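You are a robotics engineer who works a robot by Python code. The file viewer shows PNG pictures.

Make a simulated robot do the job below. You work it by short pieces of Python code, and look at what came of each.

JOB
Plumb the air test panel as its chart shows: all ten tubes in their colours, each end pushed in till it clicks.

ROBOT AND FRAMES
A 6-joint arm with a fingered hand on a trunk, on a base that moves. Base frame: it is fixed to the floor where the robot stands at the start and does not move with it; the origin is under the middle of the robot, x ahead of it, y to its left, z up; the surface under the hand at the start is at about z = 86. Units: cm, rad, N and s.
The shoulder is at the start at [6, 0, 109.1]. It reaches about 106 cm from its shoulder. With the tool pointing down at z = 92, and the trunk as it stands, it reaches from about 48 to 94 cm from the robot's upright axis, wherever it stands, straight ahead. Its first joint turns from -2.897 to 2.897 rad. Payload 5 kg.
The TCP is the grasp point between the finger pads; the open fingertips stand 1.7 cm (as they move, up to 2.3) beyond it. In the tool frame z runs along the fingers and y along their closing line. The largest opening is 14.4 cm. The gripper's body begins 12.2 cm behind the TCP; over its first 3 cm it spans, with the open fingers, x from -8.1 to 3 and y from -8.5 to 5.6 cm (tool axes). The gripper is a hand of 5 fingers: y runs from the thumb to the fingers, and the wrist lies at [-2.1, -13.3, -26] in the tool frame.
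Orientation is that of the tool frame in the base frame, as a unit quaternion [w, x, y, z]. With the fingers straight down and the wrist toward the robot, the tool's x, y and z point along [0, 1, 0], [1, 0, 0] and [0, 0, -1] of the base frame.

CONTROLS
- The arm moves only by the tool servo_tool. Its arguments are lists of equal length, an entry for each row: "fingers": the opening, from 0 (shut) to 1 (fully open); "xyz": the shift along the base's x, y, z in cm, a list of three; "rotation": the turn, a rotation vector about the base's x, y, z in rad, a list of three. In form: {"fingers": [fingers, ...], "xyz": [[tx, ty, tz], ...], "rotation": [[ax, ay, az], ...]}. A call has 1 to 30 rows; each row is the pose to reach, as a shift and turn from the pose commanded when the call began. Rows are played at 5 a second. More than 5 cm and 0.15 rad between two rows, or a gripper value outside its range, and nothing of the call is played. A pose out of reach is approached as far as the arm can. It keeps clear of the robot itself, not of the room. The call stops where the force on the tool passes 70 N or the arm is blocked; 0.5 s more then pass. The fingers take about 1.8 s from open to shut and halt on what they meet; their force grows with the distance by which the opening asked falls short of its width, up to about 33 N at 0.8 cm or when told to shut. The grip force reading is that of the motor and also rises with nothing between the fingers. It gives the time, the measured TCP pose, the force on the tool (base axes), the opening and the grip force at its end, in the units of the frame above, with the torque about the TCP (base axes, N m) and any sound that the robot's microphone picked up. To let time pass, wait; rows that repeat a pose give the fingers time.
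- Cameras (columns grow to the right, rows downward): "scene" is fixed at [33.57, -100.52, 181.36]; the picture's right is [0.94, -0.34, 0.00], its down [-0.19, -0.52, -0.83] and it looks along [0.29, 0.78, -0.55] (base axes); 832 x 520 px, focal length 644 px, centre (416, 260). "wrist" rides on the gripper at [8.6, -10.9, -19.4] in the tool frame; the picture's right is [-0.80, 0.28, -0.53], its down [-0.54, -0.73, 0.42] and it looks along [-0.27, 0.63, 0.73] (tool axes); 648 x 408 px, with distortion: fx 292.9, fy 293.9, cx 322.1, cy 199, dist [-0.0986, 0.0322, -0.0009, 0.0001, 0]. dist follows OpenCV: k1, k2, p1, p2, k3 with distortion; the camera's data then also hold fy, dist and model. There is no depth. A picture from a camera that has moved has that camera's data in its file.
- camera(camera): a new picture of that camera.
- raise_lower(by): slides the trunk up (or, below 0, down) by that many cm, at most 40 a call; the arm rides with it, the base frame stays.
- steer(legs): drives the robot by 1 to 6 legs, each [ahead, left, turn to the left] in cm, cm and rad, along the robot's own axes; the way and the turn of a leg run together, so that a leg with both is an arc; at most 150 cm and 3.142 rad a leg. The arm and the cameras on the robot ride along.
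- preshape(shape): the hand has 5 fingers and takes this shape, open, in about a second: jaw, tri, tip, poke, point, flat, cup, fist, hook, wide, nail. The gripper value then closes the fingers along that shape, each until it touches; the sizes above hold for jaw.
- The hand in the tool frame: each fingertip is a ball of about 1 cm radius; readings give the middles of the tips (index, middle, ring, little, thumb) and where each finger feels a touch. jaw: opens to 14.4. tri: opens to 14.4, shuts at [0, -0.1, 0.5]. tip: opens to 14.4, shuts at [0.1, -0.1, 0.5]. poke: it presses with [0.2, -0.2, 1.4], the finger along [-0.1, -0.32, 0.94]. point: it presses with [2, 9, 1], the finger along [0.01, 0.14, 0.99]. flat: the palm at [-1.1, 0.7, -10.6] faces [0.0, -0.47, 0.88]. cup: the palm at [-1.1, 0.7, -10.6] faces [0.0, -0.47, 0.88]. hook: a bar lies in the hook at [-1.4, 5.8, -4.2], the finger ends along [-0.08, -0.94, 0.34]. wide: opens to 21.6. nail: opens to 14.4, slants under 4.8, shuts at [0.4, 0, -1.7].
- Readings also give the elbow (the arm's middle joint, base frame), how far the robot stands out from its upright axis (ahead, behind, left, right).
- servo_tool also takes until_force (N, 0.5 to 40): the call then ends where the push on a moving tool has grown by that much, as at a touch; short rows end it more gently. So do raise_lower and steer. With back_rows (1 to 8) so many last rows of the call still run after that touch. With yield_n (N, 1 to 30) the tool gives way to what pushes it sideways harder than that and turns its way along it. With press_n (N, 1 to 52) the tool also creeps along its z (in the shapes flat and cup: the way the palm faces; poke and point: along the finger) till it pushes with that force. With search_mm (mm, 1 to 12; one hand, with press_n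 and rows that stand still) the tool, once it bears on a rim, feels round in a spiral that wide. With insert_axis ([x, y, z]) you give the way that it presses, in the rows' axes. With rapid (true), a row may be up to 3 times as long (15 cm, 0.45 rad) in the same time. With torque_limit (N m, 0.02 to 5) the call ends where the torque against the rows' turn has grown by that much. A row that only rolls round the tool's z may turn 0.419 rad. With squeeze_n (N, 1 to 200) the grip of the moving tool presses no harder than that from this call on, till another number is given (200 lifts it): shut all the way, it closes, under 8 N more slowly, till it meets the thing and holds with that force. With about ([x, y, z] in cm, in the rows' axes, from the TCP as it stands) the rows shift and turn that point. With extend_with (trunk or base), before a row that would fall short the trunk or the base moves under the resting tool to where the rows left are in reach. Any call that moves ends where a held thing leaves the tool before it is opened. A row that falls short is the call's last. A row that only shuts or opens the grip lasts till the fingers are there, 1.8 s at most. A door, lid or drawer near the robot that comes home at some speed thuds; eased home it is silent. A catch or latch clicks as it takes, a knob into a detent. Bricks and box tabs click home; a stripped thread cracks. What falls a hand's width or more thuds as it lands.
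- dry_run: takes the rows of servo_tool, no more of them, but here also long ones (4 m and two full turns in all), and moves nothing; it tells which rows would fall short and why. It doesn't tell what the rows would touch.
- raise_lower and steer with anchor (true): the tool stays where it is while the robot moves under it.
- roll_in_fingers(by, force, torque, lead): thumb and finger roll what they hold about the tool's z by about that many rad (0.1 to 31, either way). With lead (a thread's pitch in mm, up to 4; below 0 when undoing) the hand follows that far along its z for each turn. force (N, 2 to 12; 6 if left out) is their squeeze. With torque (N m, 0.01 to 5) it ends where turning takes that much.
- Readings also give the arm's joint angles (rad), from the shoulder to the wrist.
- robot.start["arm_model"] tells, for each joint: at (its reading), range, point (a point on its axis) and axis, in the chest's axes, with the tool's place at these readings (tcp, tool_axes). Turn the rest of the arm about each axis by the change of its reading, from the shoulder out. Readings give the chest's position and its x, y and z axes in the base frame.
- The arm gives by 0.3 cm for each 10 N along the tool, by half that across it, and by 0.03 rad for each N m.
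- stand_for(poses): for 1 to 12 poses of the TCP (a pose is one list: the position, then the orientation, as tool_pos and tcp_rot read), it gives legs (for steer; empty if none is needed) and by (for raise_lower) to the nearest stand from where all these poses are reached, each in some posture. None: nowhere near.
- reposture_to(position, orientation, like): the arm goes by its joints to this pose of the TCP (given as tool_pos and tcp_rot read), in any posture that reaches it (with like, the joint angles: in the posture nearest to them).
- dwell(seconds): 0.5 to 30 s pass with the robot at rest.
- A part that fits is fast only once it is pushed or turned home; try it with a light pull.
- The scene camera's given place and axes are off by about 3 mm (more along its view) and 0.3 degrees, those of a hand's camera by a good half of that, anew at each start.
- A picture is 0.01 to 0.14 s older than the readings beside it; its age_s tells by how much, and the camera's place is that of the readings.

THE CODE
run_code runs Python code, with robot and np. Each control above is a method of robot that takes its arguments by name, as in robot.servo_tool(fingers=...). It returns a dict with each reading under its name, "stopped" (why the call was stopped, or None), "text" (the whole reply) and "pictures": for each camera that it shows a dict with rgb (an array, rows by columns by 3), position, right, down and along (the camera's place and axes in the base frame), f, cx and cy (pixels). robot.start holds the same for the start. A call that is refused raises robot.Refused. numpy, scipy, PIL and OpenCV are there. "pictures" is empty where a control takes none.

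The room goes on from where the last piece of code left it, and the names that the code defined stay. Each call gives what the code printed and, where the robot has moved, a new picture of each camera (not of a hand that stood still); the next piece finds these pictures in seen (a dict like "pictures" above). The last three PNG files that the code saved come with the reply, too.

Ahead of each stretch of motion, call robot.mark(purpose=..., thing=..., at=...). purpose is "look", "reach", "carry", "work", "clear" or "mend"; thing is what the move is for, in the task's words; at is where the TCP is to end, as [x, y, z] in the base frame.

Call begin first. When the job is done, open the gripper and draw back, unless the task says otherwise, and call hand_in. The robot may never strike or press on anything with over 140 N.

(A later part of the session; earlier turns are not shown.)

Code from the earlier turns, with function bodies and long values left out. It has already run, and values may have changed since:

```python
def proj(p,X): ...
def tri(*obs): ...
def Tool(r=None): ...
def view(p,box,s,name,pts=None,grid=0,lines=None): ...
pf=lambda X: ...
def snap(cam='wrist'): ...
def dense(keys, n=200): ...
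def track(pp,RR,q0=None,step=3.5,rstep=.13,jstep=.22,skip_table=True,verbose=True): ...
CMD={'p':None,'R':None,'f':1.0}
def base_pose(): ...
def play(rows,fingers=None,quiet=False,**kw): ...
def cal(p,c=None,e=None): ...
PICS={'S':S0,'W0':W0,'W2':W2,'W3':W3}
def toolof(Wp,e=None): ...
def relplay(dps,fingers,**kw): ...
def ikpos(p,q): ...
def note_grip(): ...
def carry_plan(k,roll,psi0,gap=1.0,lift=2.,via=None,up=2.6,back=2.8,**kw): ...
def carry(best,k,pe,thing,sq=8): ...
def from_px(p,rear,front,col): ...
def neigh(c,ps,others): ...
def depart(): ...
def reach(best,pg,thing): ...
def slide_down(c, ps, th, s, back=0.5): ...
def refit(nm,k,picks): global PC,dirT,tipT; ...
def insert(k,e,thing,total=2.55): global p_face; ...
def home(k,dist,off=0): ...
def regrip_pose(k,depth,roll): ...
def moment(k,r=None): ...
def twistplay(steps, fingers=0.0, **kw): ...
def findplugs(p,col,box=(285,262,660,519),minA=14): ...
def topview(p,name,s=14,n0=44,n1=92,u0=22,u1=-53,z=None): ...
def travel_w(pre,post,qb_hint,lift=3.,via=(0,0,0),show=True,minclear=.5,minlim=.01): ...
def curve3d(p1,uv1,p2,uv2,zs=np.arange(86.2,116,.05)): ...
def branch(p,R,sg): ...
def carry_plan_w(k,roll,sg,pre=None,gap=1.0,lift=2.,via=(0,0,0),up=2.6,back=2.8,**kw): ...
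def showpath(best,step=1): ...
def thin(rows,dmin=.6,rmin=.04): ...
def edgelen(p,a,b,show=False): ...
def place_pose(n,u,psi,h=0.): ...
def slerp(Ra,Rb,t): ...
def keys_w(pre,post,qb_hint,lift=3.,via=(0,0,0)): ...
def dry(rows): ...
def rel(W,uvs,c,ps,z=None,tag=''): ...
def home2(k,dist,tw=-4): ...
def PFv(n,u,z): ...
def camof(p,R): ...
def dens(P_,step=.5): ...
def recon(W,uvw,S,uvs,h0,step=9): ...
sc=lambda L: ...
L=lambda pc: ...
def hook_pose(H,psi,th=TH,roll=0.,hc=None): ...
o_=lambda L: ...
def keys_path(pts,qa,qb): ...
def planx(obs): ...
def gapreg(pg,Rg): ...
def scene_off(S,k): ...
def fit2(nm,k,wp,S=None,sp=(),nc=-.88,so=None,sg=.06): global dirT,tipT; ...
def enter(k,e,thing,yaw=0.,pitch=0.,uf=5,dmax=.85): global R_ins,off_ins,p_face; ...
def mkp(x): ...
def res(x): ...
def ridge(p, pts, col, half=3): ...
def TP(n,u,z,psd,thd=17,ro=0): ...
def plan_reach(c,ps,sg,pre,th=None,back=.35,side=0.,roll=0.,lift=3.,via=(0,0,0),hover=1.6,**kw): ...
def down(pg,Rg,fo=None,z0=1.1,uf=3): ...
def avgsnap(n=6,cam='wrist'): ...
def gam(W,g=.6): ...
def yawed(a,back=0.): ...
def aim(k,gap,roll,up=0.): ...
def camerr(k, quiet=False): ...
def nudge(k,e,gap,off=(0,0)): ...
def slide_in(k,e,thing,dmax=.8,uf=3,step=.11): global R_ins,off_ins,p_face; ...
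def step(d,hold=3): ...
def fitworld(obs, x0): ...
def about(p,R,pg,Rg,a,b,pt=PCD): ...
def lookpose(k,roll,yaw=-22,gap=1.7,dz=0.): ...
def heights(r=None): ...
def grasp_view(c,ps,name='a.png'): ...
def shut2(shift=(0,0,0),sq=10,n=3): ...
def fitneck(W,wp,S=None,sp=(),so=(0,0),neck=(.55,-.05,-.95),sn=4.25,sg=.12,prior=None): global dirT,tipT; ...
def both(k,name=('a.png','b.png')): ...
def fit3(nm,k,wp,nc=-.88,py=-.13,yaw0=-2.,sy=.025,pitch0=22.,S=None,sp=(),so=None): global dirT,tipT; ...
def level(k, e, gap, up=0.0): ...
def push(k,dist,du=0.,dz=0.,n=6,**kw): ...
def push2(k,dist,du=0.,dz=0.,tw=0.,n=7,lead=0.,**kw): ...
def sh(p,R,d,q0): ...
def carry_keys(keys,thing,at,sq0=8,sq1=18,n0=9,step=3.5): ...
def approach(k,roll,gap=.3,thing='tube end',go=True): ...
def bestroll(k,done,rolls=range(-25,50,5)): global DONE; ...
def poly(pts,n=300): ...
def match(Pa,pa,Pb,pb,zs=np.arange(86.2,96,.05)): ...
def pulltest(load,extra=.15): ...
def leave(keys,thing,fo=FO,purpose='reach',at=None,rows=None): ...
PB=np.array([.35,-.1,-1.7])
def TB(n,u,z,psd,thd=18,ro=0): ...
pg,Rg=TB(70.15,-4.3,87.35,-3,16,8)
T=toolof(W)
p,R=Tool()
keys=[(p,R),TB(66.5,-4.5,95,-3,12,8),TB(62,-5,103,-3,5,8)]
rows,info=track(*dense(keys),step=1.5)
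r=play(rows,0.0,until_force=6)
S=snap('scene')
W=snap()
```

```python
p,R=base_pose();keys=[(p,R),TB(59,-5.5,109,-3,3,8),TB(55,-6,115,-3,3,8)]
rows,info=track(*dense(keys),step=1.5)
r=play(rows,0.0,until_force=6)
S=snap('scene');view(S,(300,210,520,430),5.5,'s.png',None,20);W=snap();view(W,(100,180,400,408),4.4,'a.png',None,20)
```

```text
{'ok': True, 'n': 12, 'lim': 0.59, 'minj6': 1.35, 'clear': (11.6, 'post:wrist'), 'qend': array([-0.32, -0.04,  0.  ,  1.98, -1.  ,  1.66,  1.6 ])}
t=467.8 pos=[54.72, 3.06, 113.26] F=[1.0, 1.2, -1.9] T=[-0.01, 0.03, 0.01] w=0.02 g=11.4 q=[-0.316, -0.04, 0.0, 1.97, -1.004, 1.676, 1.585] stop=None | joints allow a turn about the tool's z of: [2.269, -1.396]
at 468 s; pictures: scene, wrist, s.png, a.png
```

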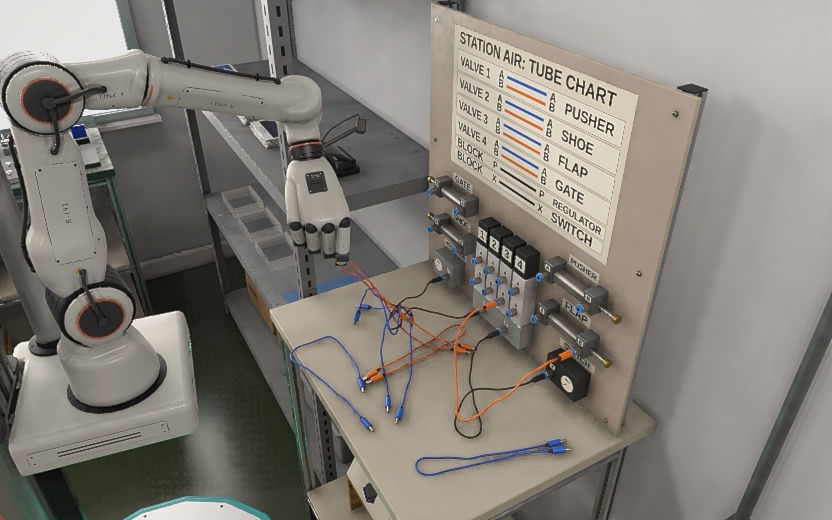

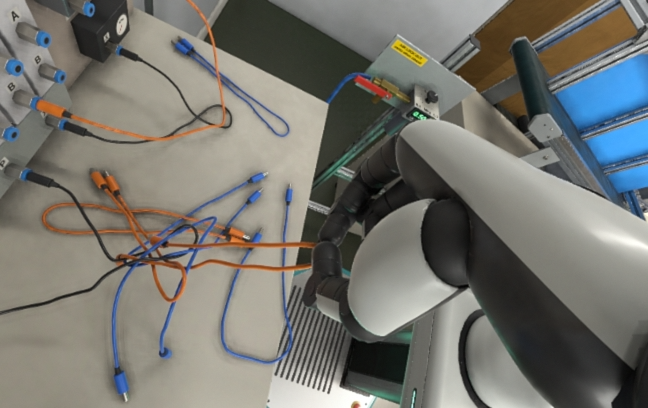

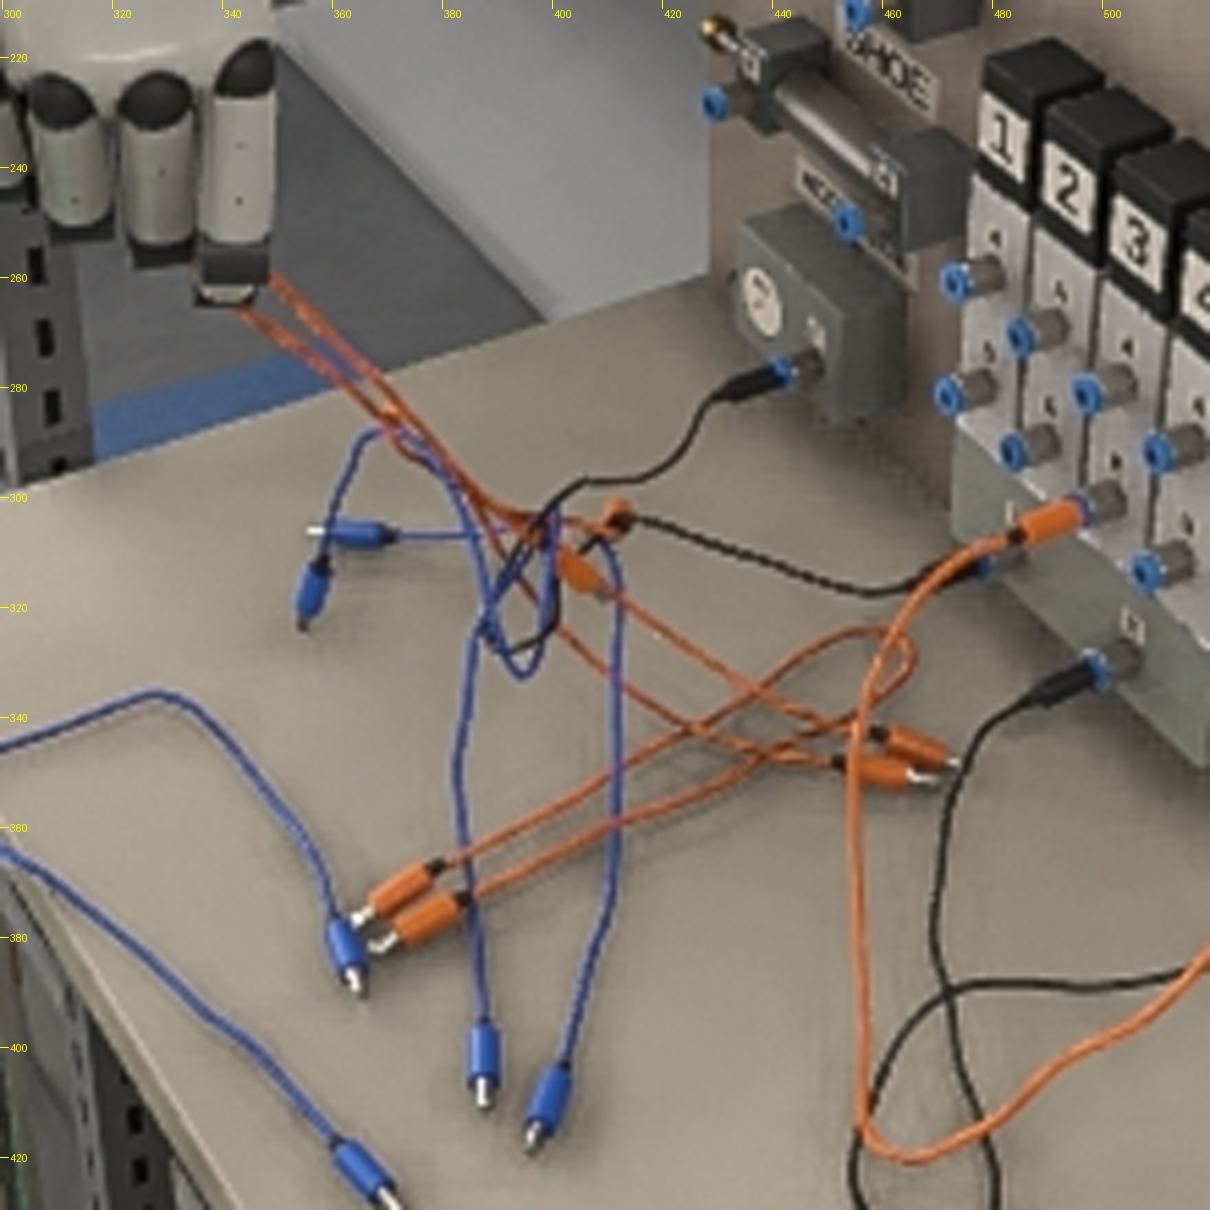

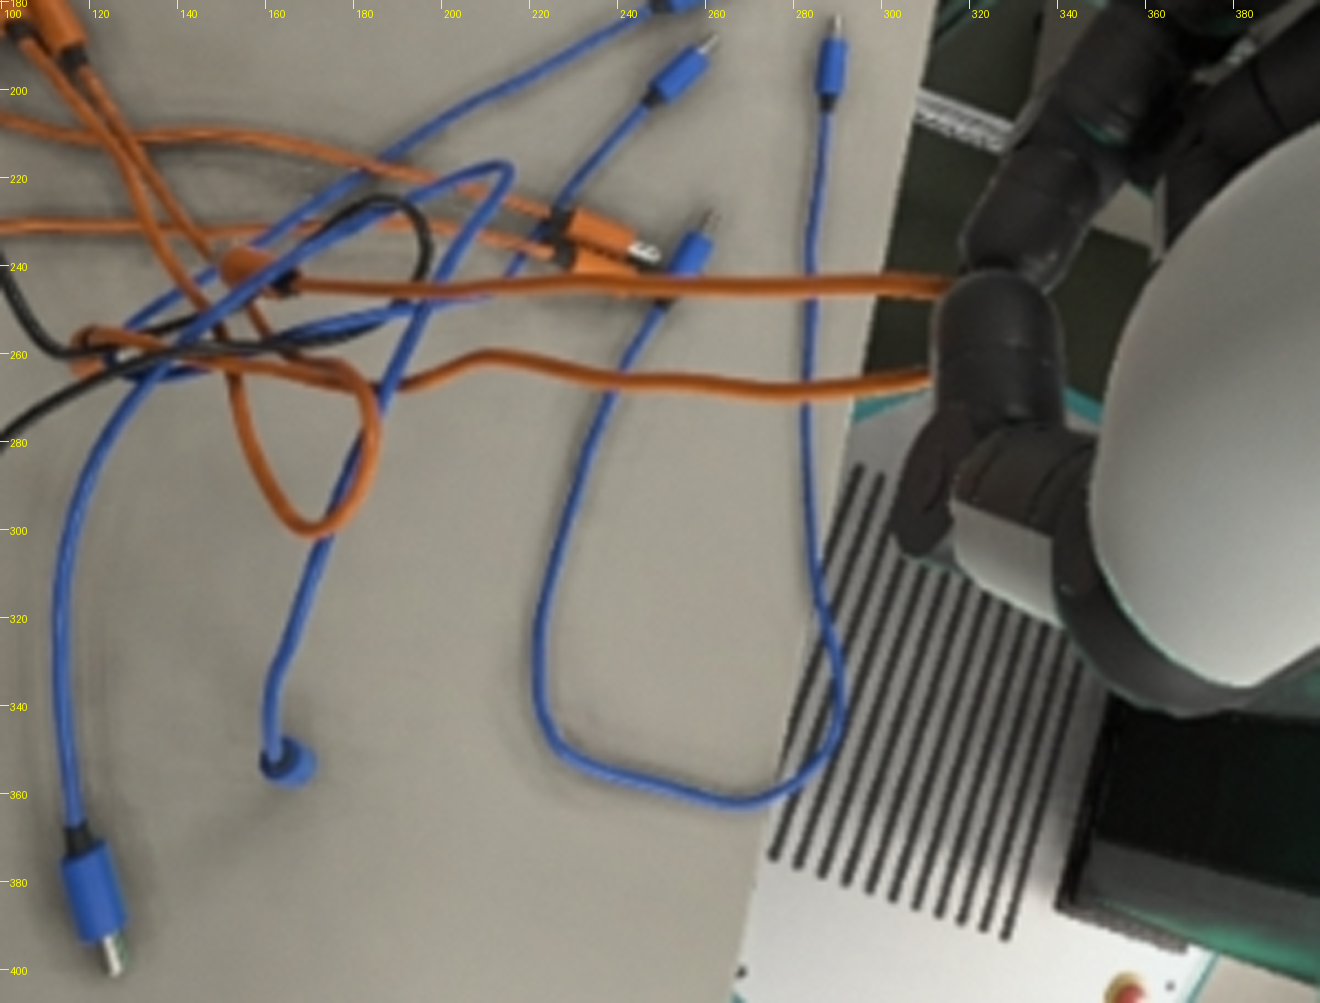

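```python
p,R=base_pose();keys=[(p,R),TB(54,-5,120,-3,3,8),TB(53,-4,125,-3,3,8)]
rows,info=track(*dense(keys),step=1.5)
r=play(rows,0.0,until_force=5)
S=snap('scene');view(S,(290,190,520,430),5,'s.png',None,20);W=snap();view(W,(100,180,400,408),4.4,'a.png',None,20)
```

```text
{'ok': True, 'n': 9, 'lim': 0.59, 'minj6': 1.66, 'clear': (11.6, 'board2:wrist'), 'qend': array([-0.37, -0.13,  0.  ,  1.82, -1.14,  2.  ,  1.37])}
t=473.6 pos=[52.37, 4.62, 123.39] F=[0.8, 0.3, -0.9] T=[0.0, -0.01, 0.02] w=0.03 g=11.9 q=[-0.372, -0.126, 0.0, 1.812, -1.147, 2.009, 1.36] stop=None | joints allow a turn about the tool's z of: [2.443, -3.491]
at 475 s; pictures: scene, wrist, s.png, a.png
```

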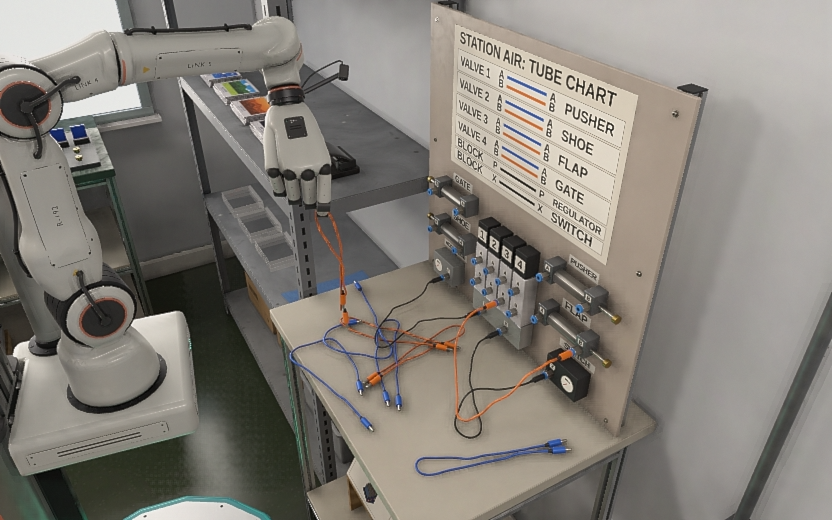

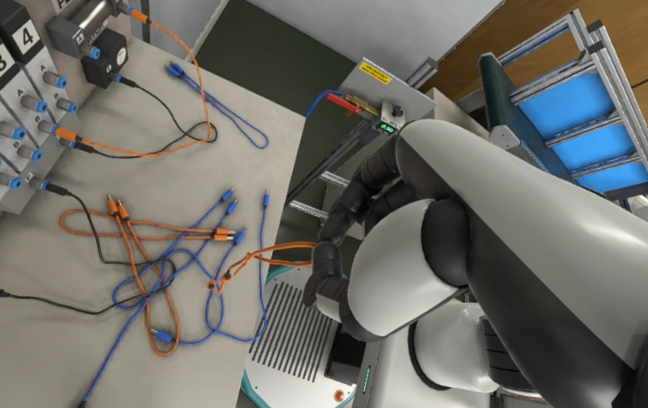

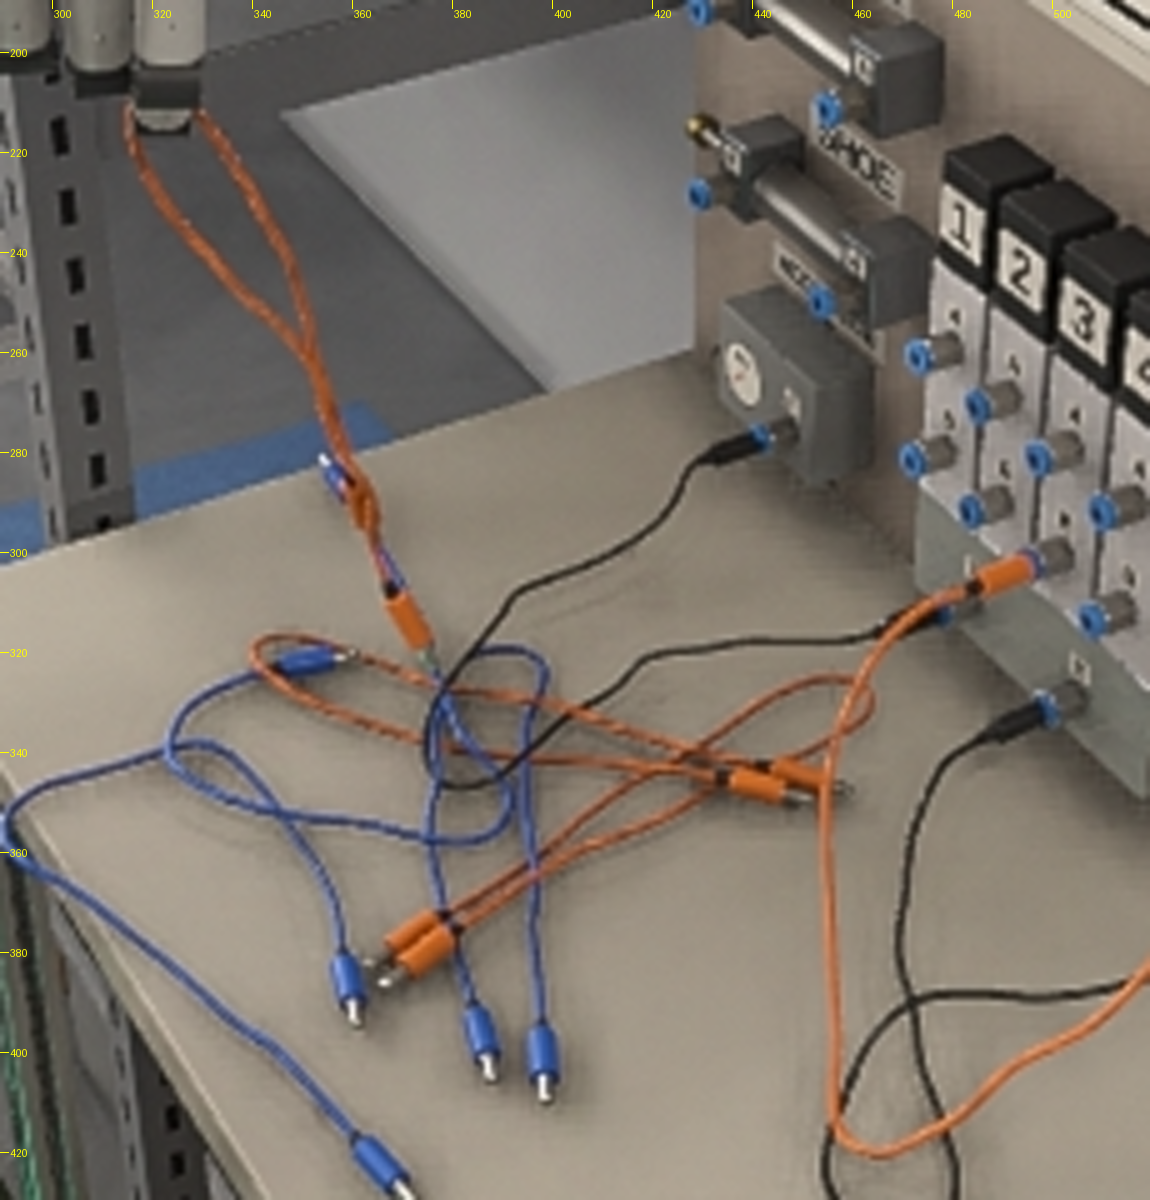

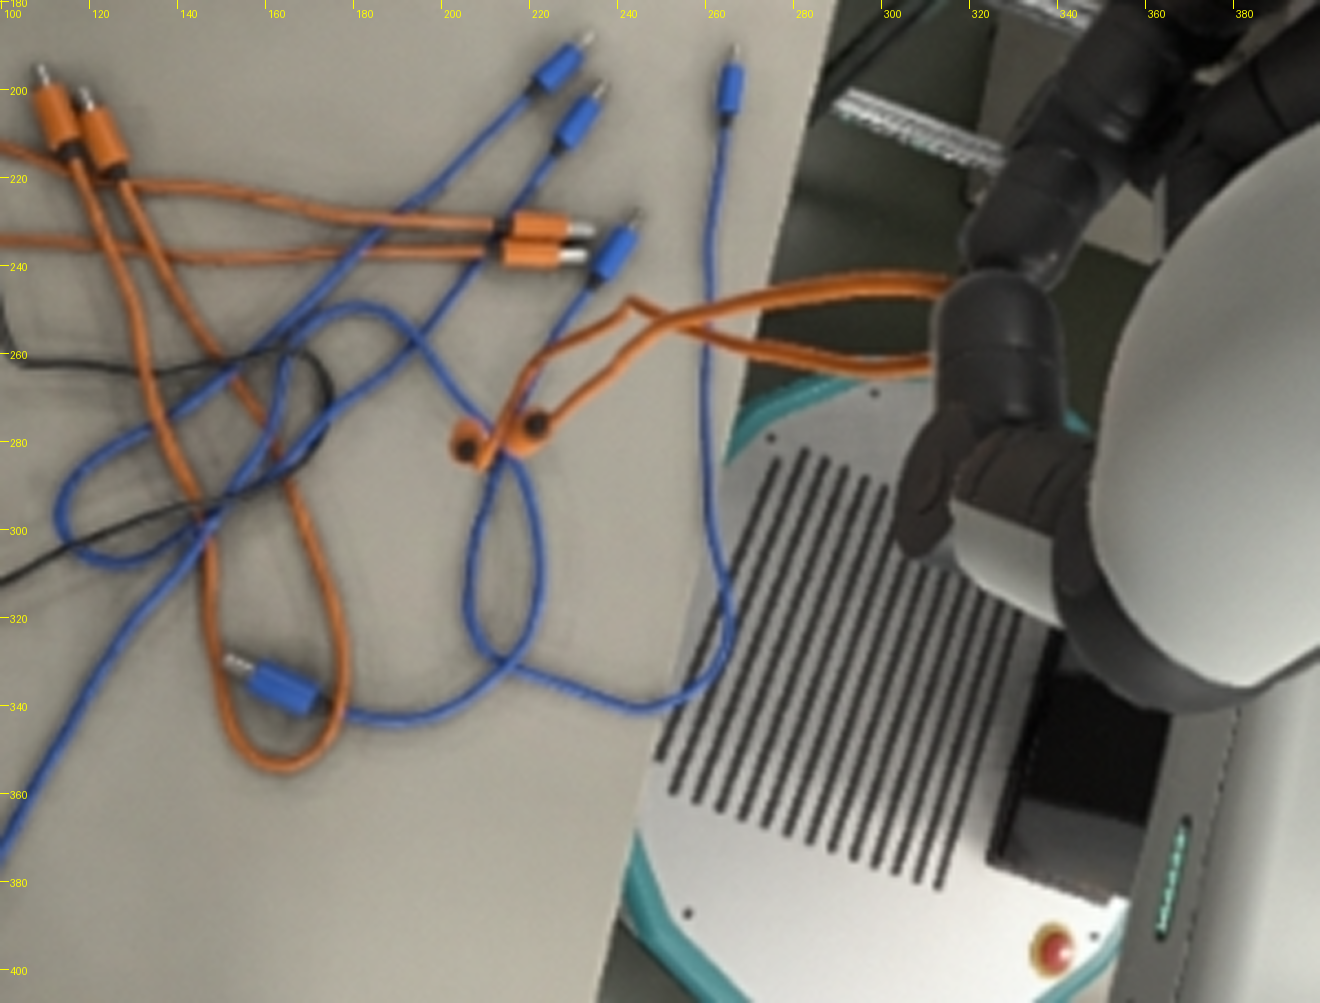

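```python
S=snap('scene');W=snap();PICS['s2']=S;PICS['w2']=W;topview(S,'t.png');view(S,(305,255,385,345),10,'b.png',None,10)
Sc=cal(S);Wc=cal(W)
for a,b in (((343,299),(221,277)),((345,319),(205,281))):
    X,e=tri((Sc,a),(Wc,b));print(pf(X),e)
T=toolof(W);print(pf(T[0]+T[1]@PB))
```

```text
[ 56.57  -4.02 101.18] [0.33, 0.33]
[57.49 -3.48 95.21] [0.9, 0.9]
[ 52.87  -4.16 125.04]
at 477 s; pictures: t.png, b.png
```

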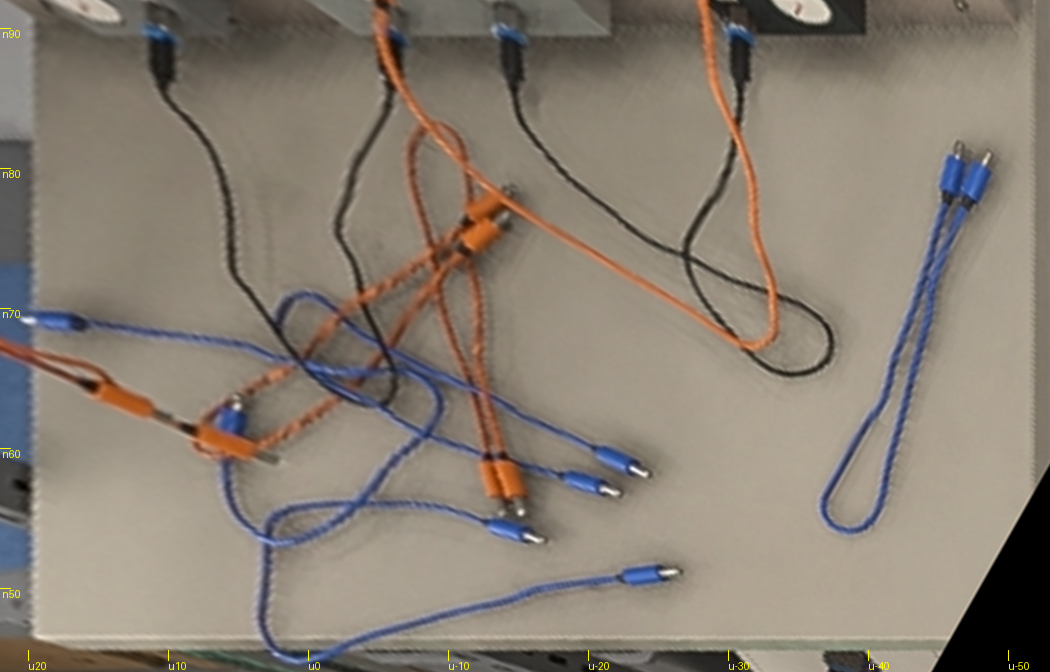

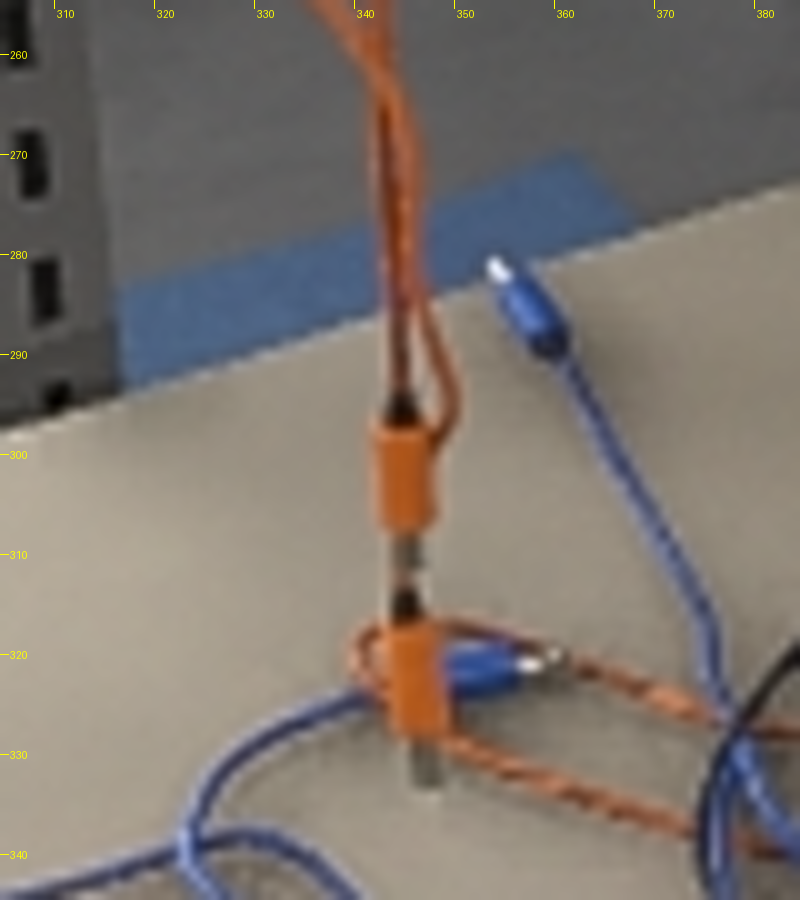

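```python
p,R=base_pose();keys=[(p,R),TB(51.5,-14,124.5,-5,3,8),TB(48.5,-30,123,-8,3,8),TB(46.3,-39.5,120.5,-10,3,8)]
rows,info=track(*dense(keys),step=2.8)
robot.mark(purpose='carry',thing='orange tube',at=TB(56,-9,88.5,0,10,8)[0].tolist())
r=play(rows,0.0)
S=snap('scene');W=snap();view(S,(330,330,480,500),6,'s.png',None,10);view(W,(150,200,350,340),6,'a.png',None,10)
```

```text
{'ok': True, 'n': 16, 'lim': 0.67, 'minj6': 1.39, 'clear': (11.6, 'board2:wrist'), 'qend': array([ 0.5 , -0.03,  0.  ,  1.83, -0.9 ,  1.39,  1.03])}
t=481.3 pos=[51.76, -31.51, 118.76] F=[-0.8, -0.8, -0.5] T=[-0.01, 0.02, 0.01] w=0.03 g=11.9 q=[0.503, -0.03, 0.0, 1.824, -0.904, 1.395, 1.021] stop=None | joints allow a turn about the tool's z of: [1.396, -2.967]
at 482 s; pictures: scene, wrist, s.png, a.png
```

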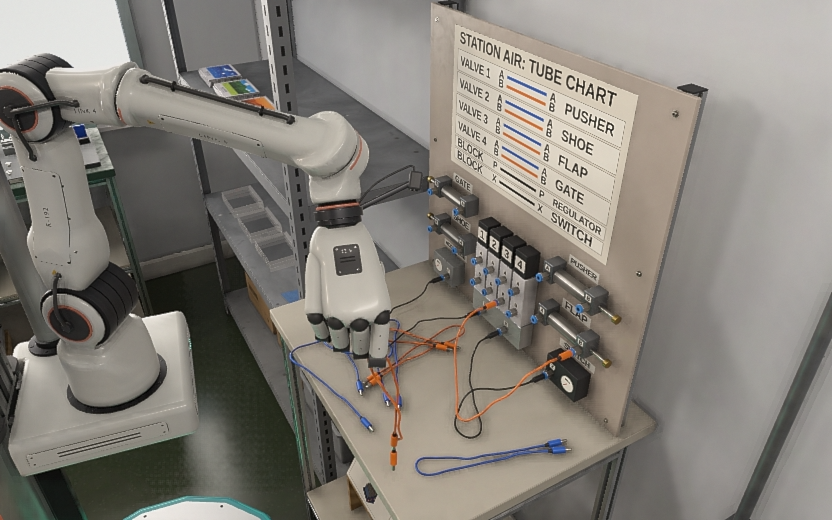

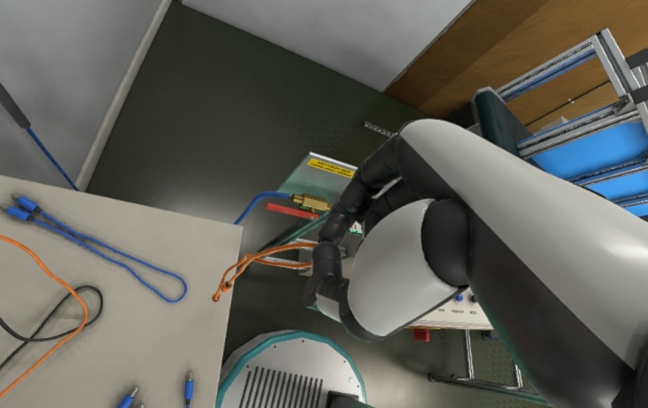

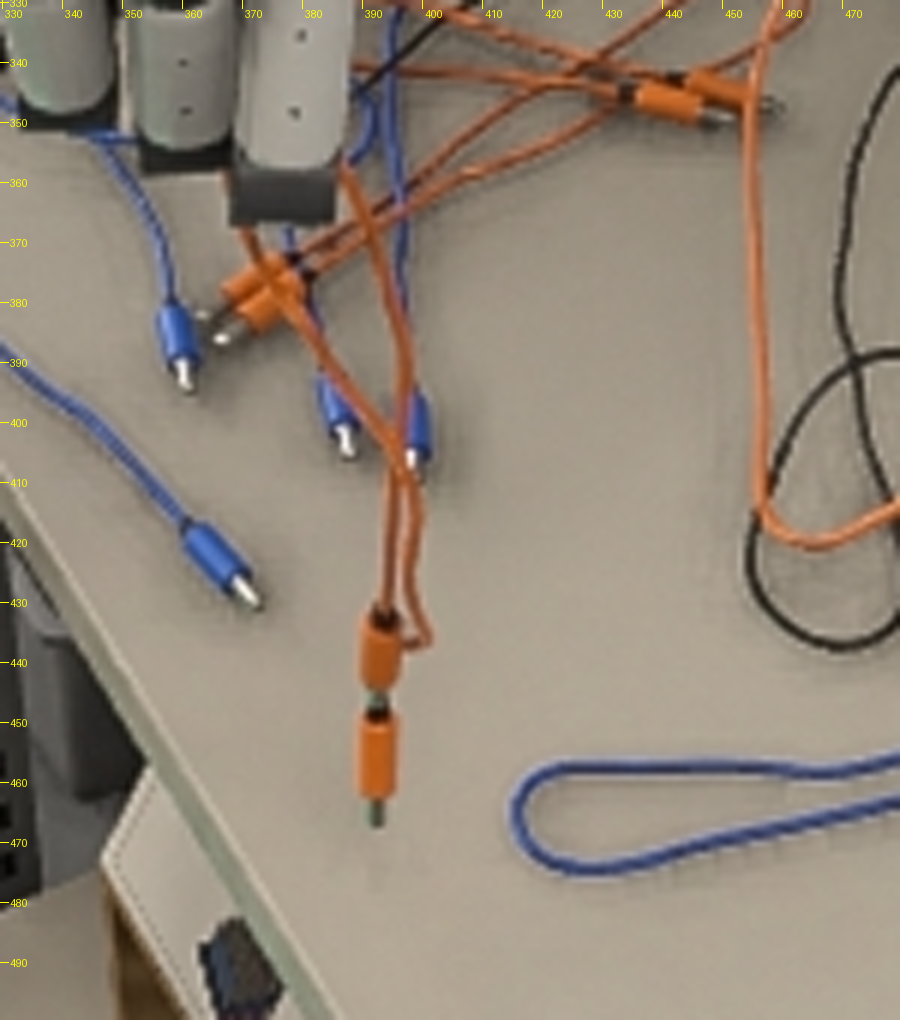

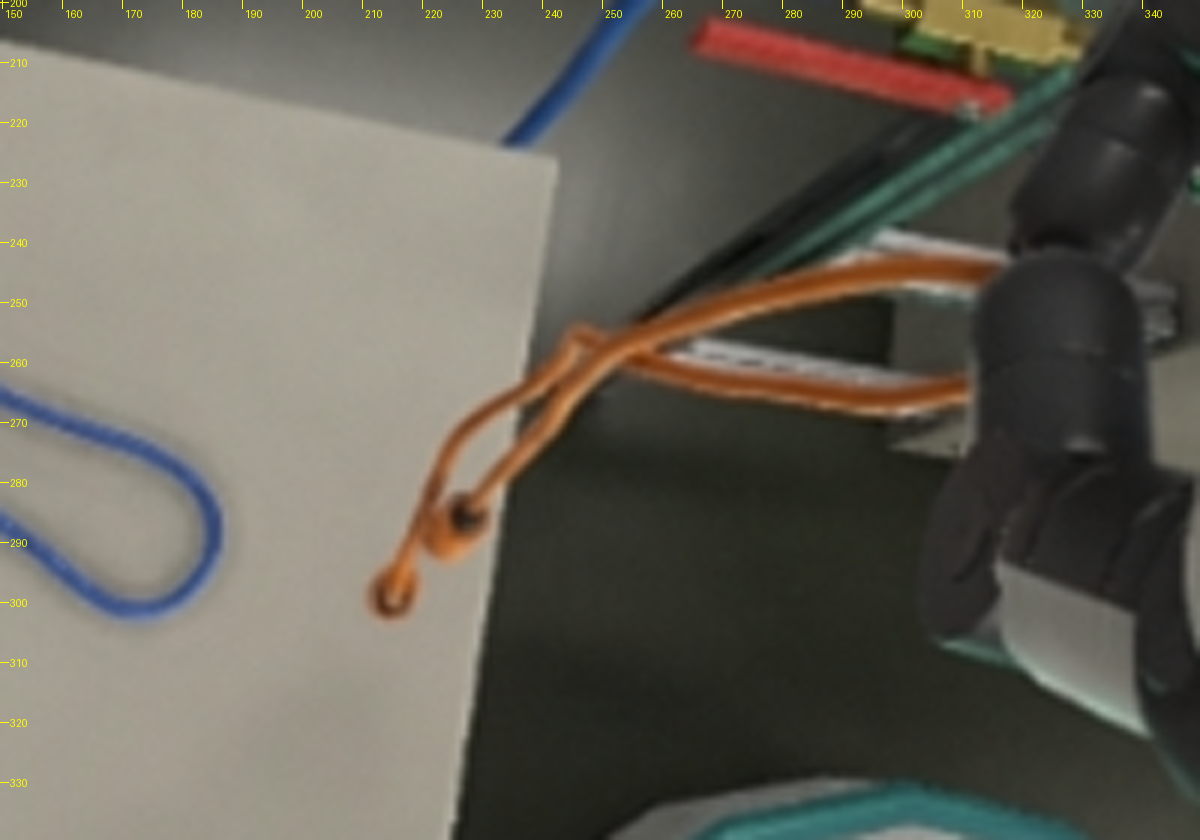

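```python
S=snap('scene');W=snap();view(S,(365,400,440,490),10,'s.png',None,10);view(W,(190,240,280,320),10,'a.png',None,10)
```

```text
at 484 s; pictures: s.png, a.png
```

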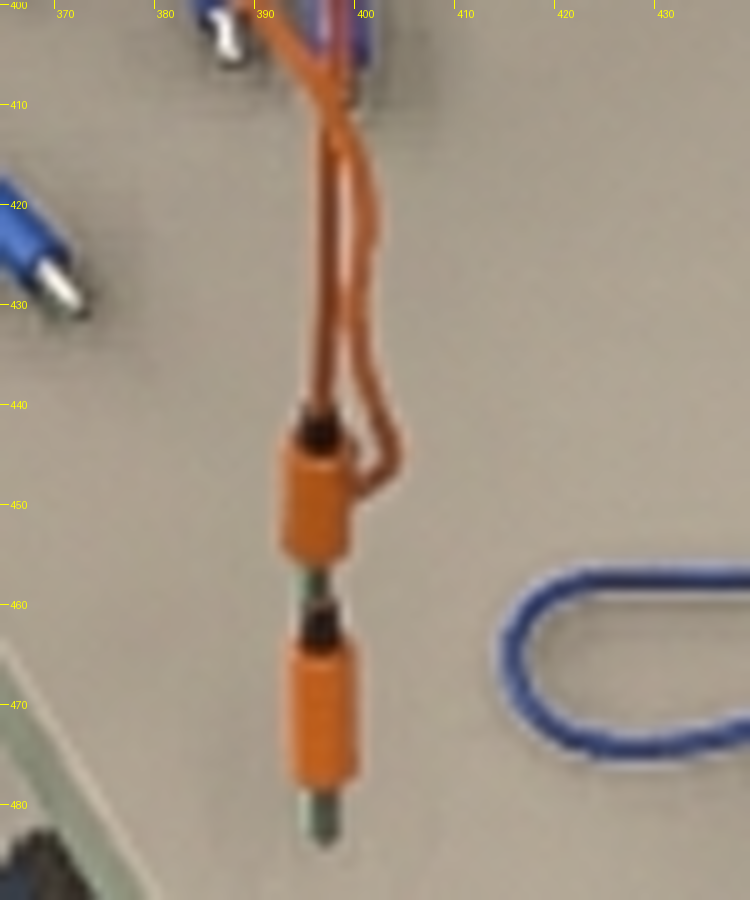

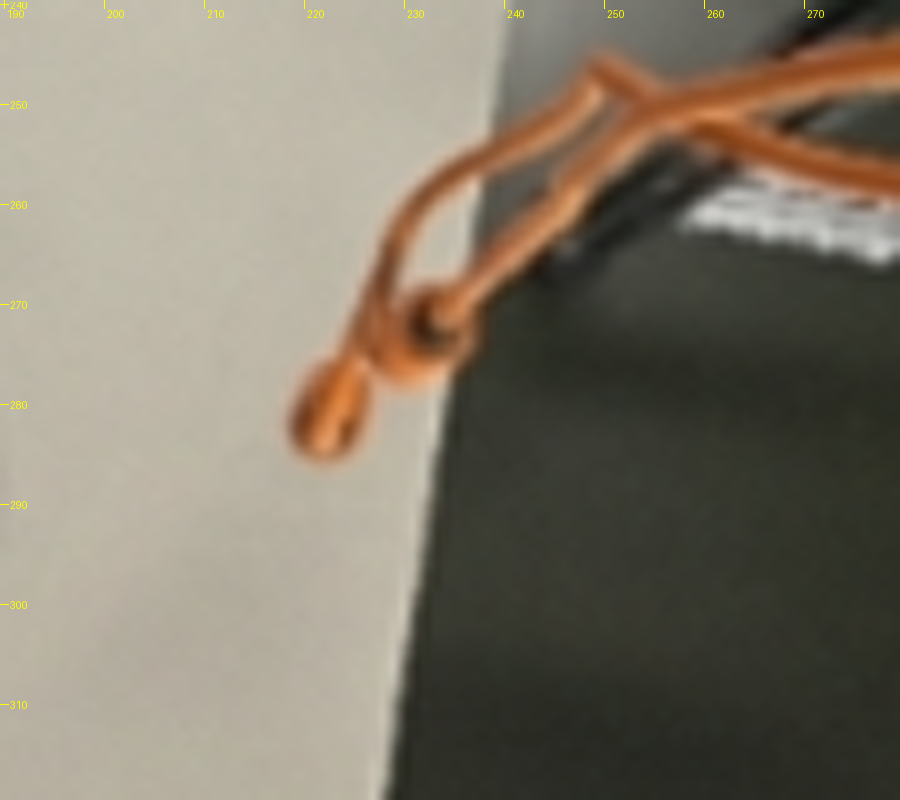

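```python
X,e=tri((cal(S),(397,471)),(cal(W),(222.5,280.5)));print(pf(X),e)
p,R=base_pose();keys=[(p,R),TB(47.8,-39,118,-10,3,8),TB(49.3,-35.5,115,-10,3,8),TB(54,-32,112.3,-10,3,8),TB(55.5,-27,107.5,-8,4,8)]
rows,info=track(*dense(keys),step=1.8)
r=play(rows,0.0)
S=snap('scene');W=snap();view(S,(330,330,480,510),6,'s.png',None,10);view(W,(150,180,350,340),6,'a.png',None,10)
```

```text
[ 49.19 -40.22  90.85] [0.05, 0.05]
{'ok': True, 'n': 14, 'lim': 0.57, 'minj6': 1.23, 'clear': (14.3, 'lockout:pip'), 'qend': array([ 0.16,  0.11,  0.  ,  2.  , -0.93,  1.23,  1.55])}
t=487.4 pos=[58.76, -17.68, 105.7] F=[-0.1, 0.0, 0.6] T=[0.02, 0.03, -0.02] w=0.03 g=11.6 q=[0.162, 0.108, 0.0, 1.997, -0.932, 1.23, 1.546] stop=None | joints allow a turn about the tool's z of: [2.618, -0.873]
at 487 s; pictures: scene, wrist, s.png, a.png
```

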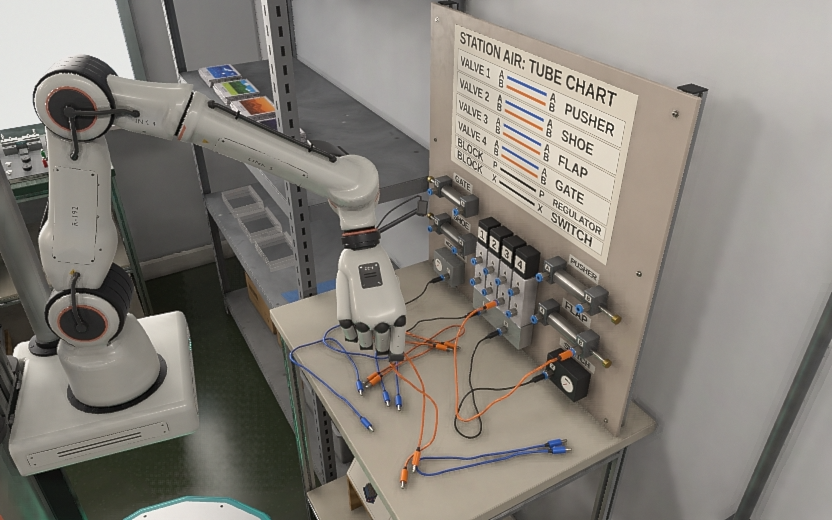

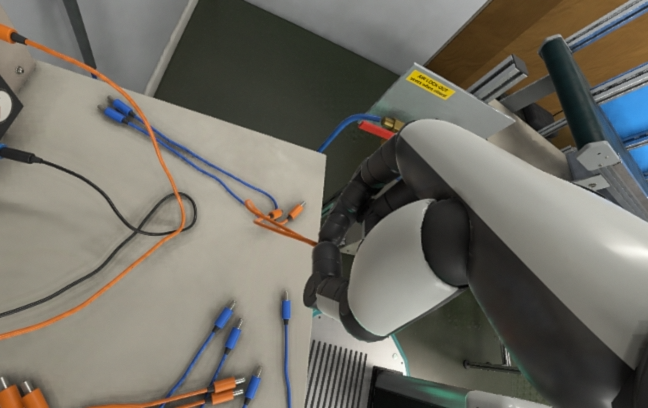

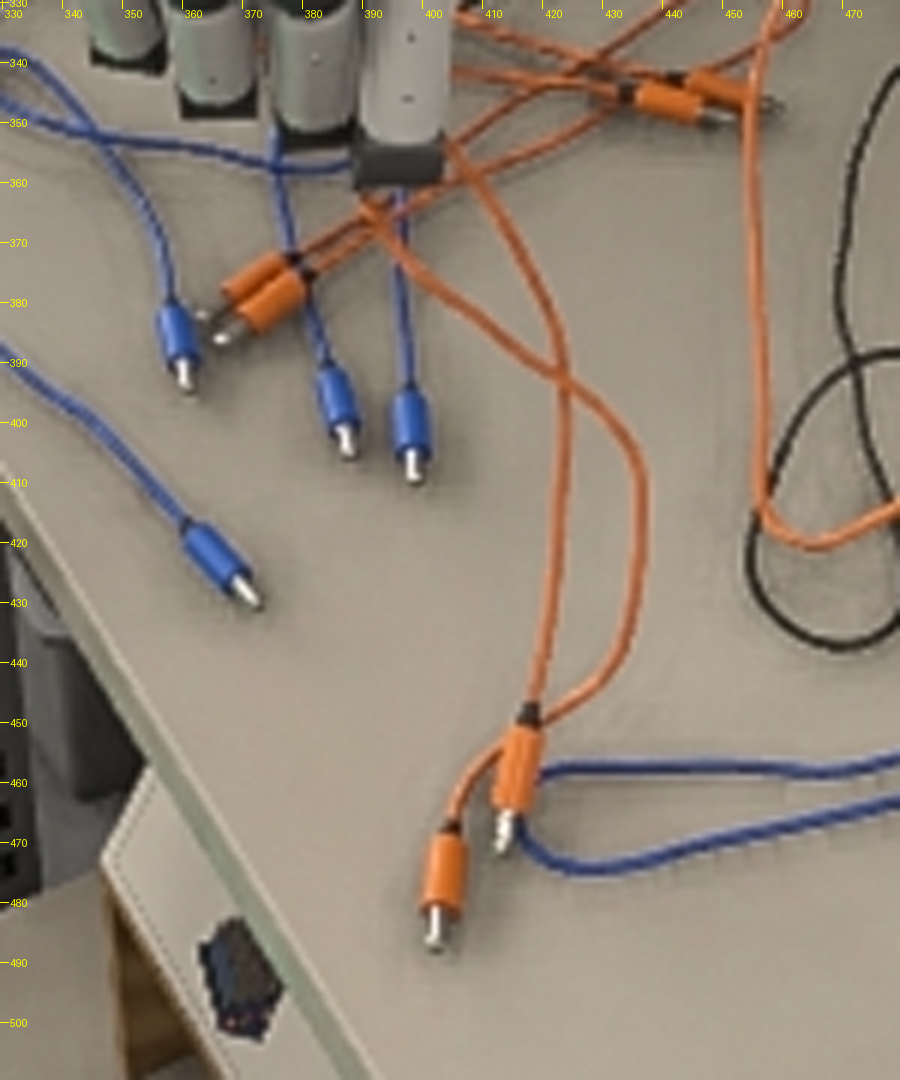

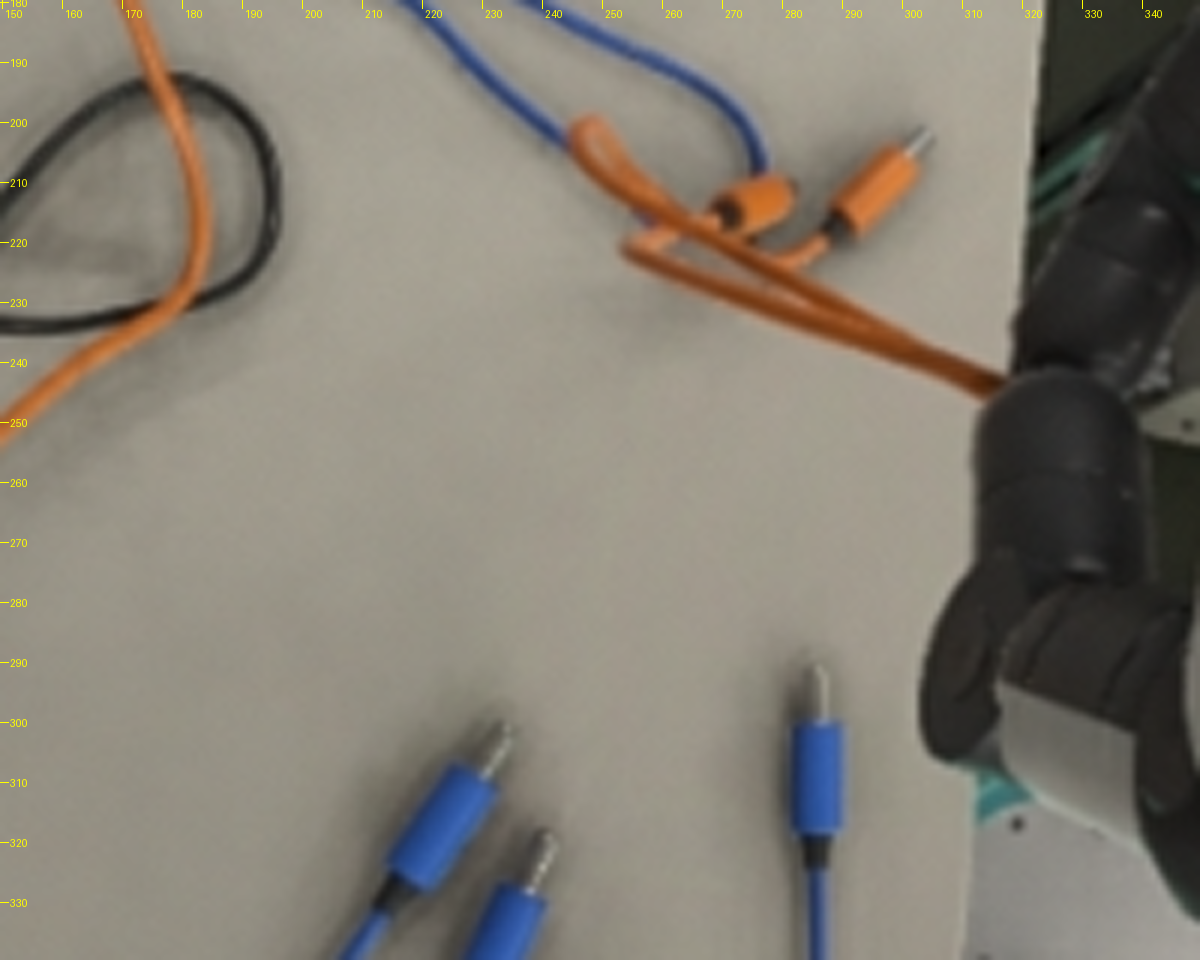

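```python
p,R=base_pose();keys=[(p,R),TB(56.5,-20,100.5,-6,6,8),TB(57.5,-13,94,-4,8,8),TB(58,-8,90,-3,10,8)]
rows,info=track(*dense(keys),step=2.2)
r=play(rows,0.0)
S=snap('scene');W=snap();view(S,(320,330,480,510),6,'s.png',None,10);view(W,(200,60,420,300),4,'a.png',None,20)
```

```text
{'ok': True, 'n': 14, 'lim': 0.37, 'minj6': 0.91, 'clear': (4.2, 'table:idx2'), 'qend': array([-0.29,  0.38,  0.  ,  2.19, -1.04,  0.91,  2.38])}
t=490.6 pos=[58.14, 1.58, 88.28] F=[-0.8, -0.5, 0.3] T=[-0.01, -0.02, -0.03] w=0.03 g=11.7 q=[-0.286, 0.377, 0.0, 2.19, -1.037, 0.923, 2.37] stop=None | joints allow a turn about the tool's z of: [2.443, -1.047]
at 491 s; pictures: scene, wrist, s.png, a.png
```

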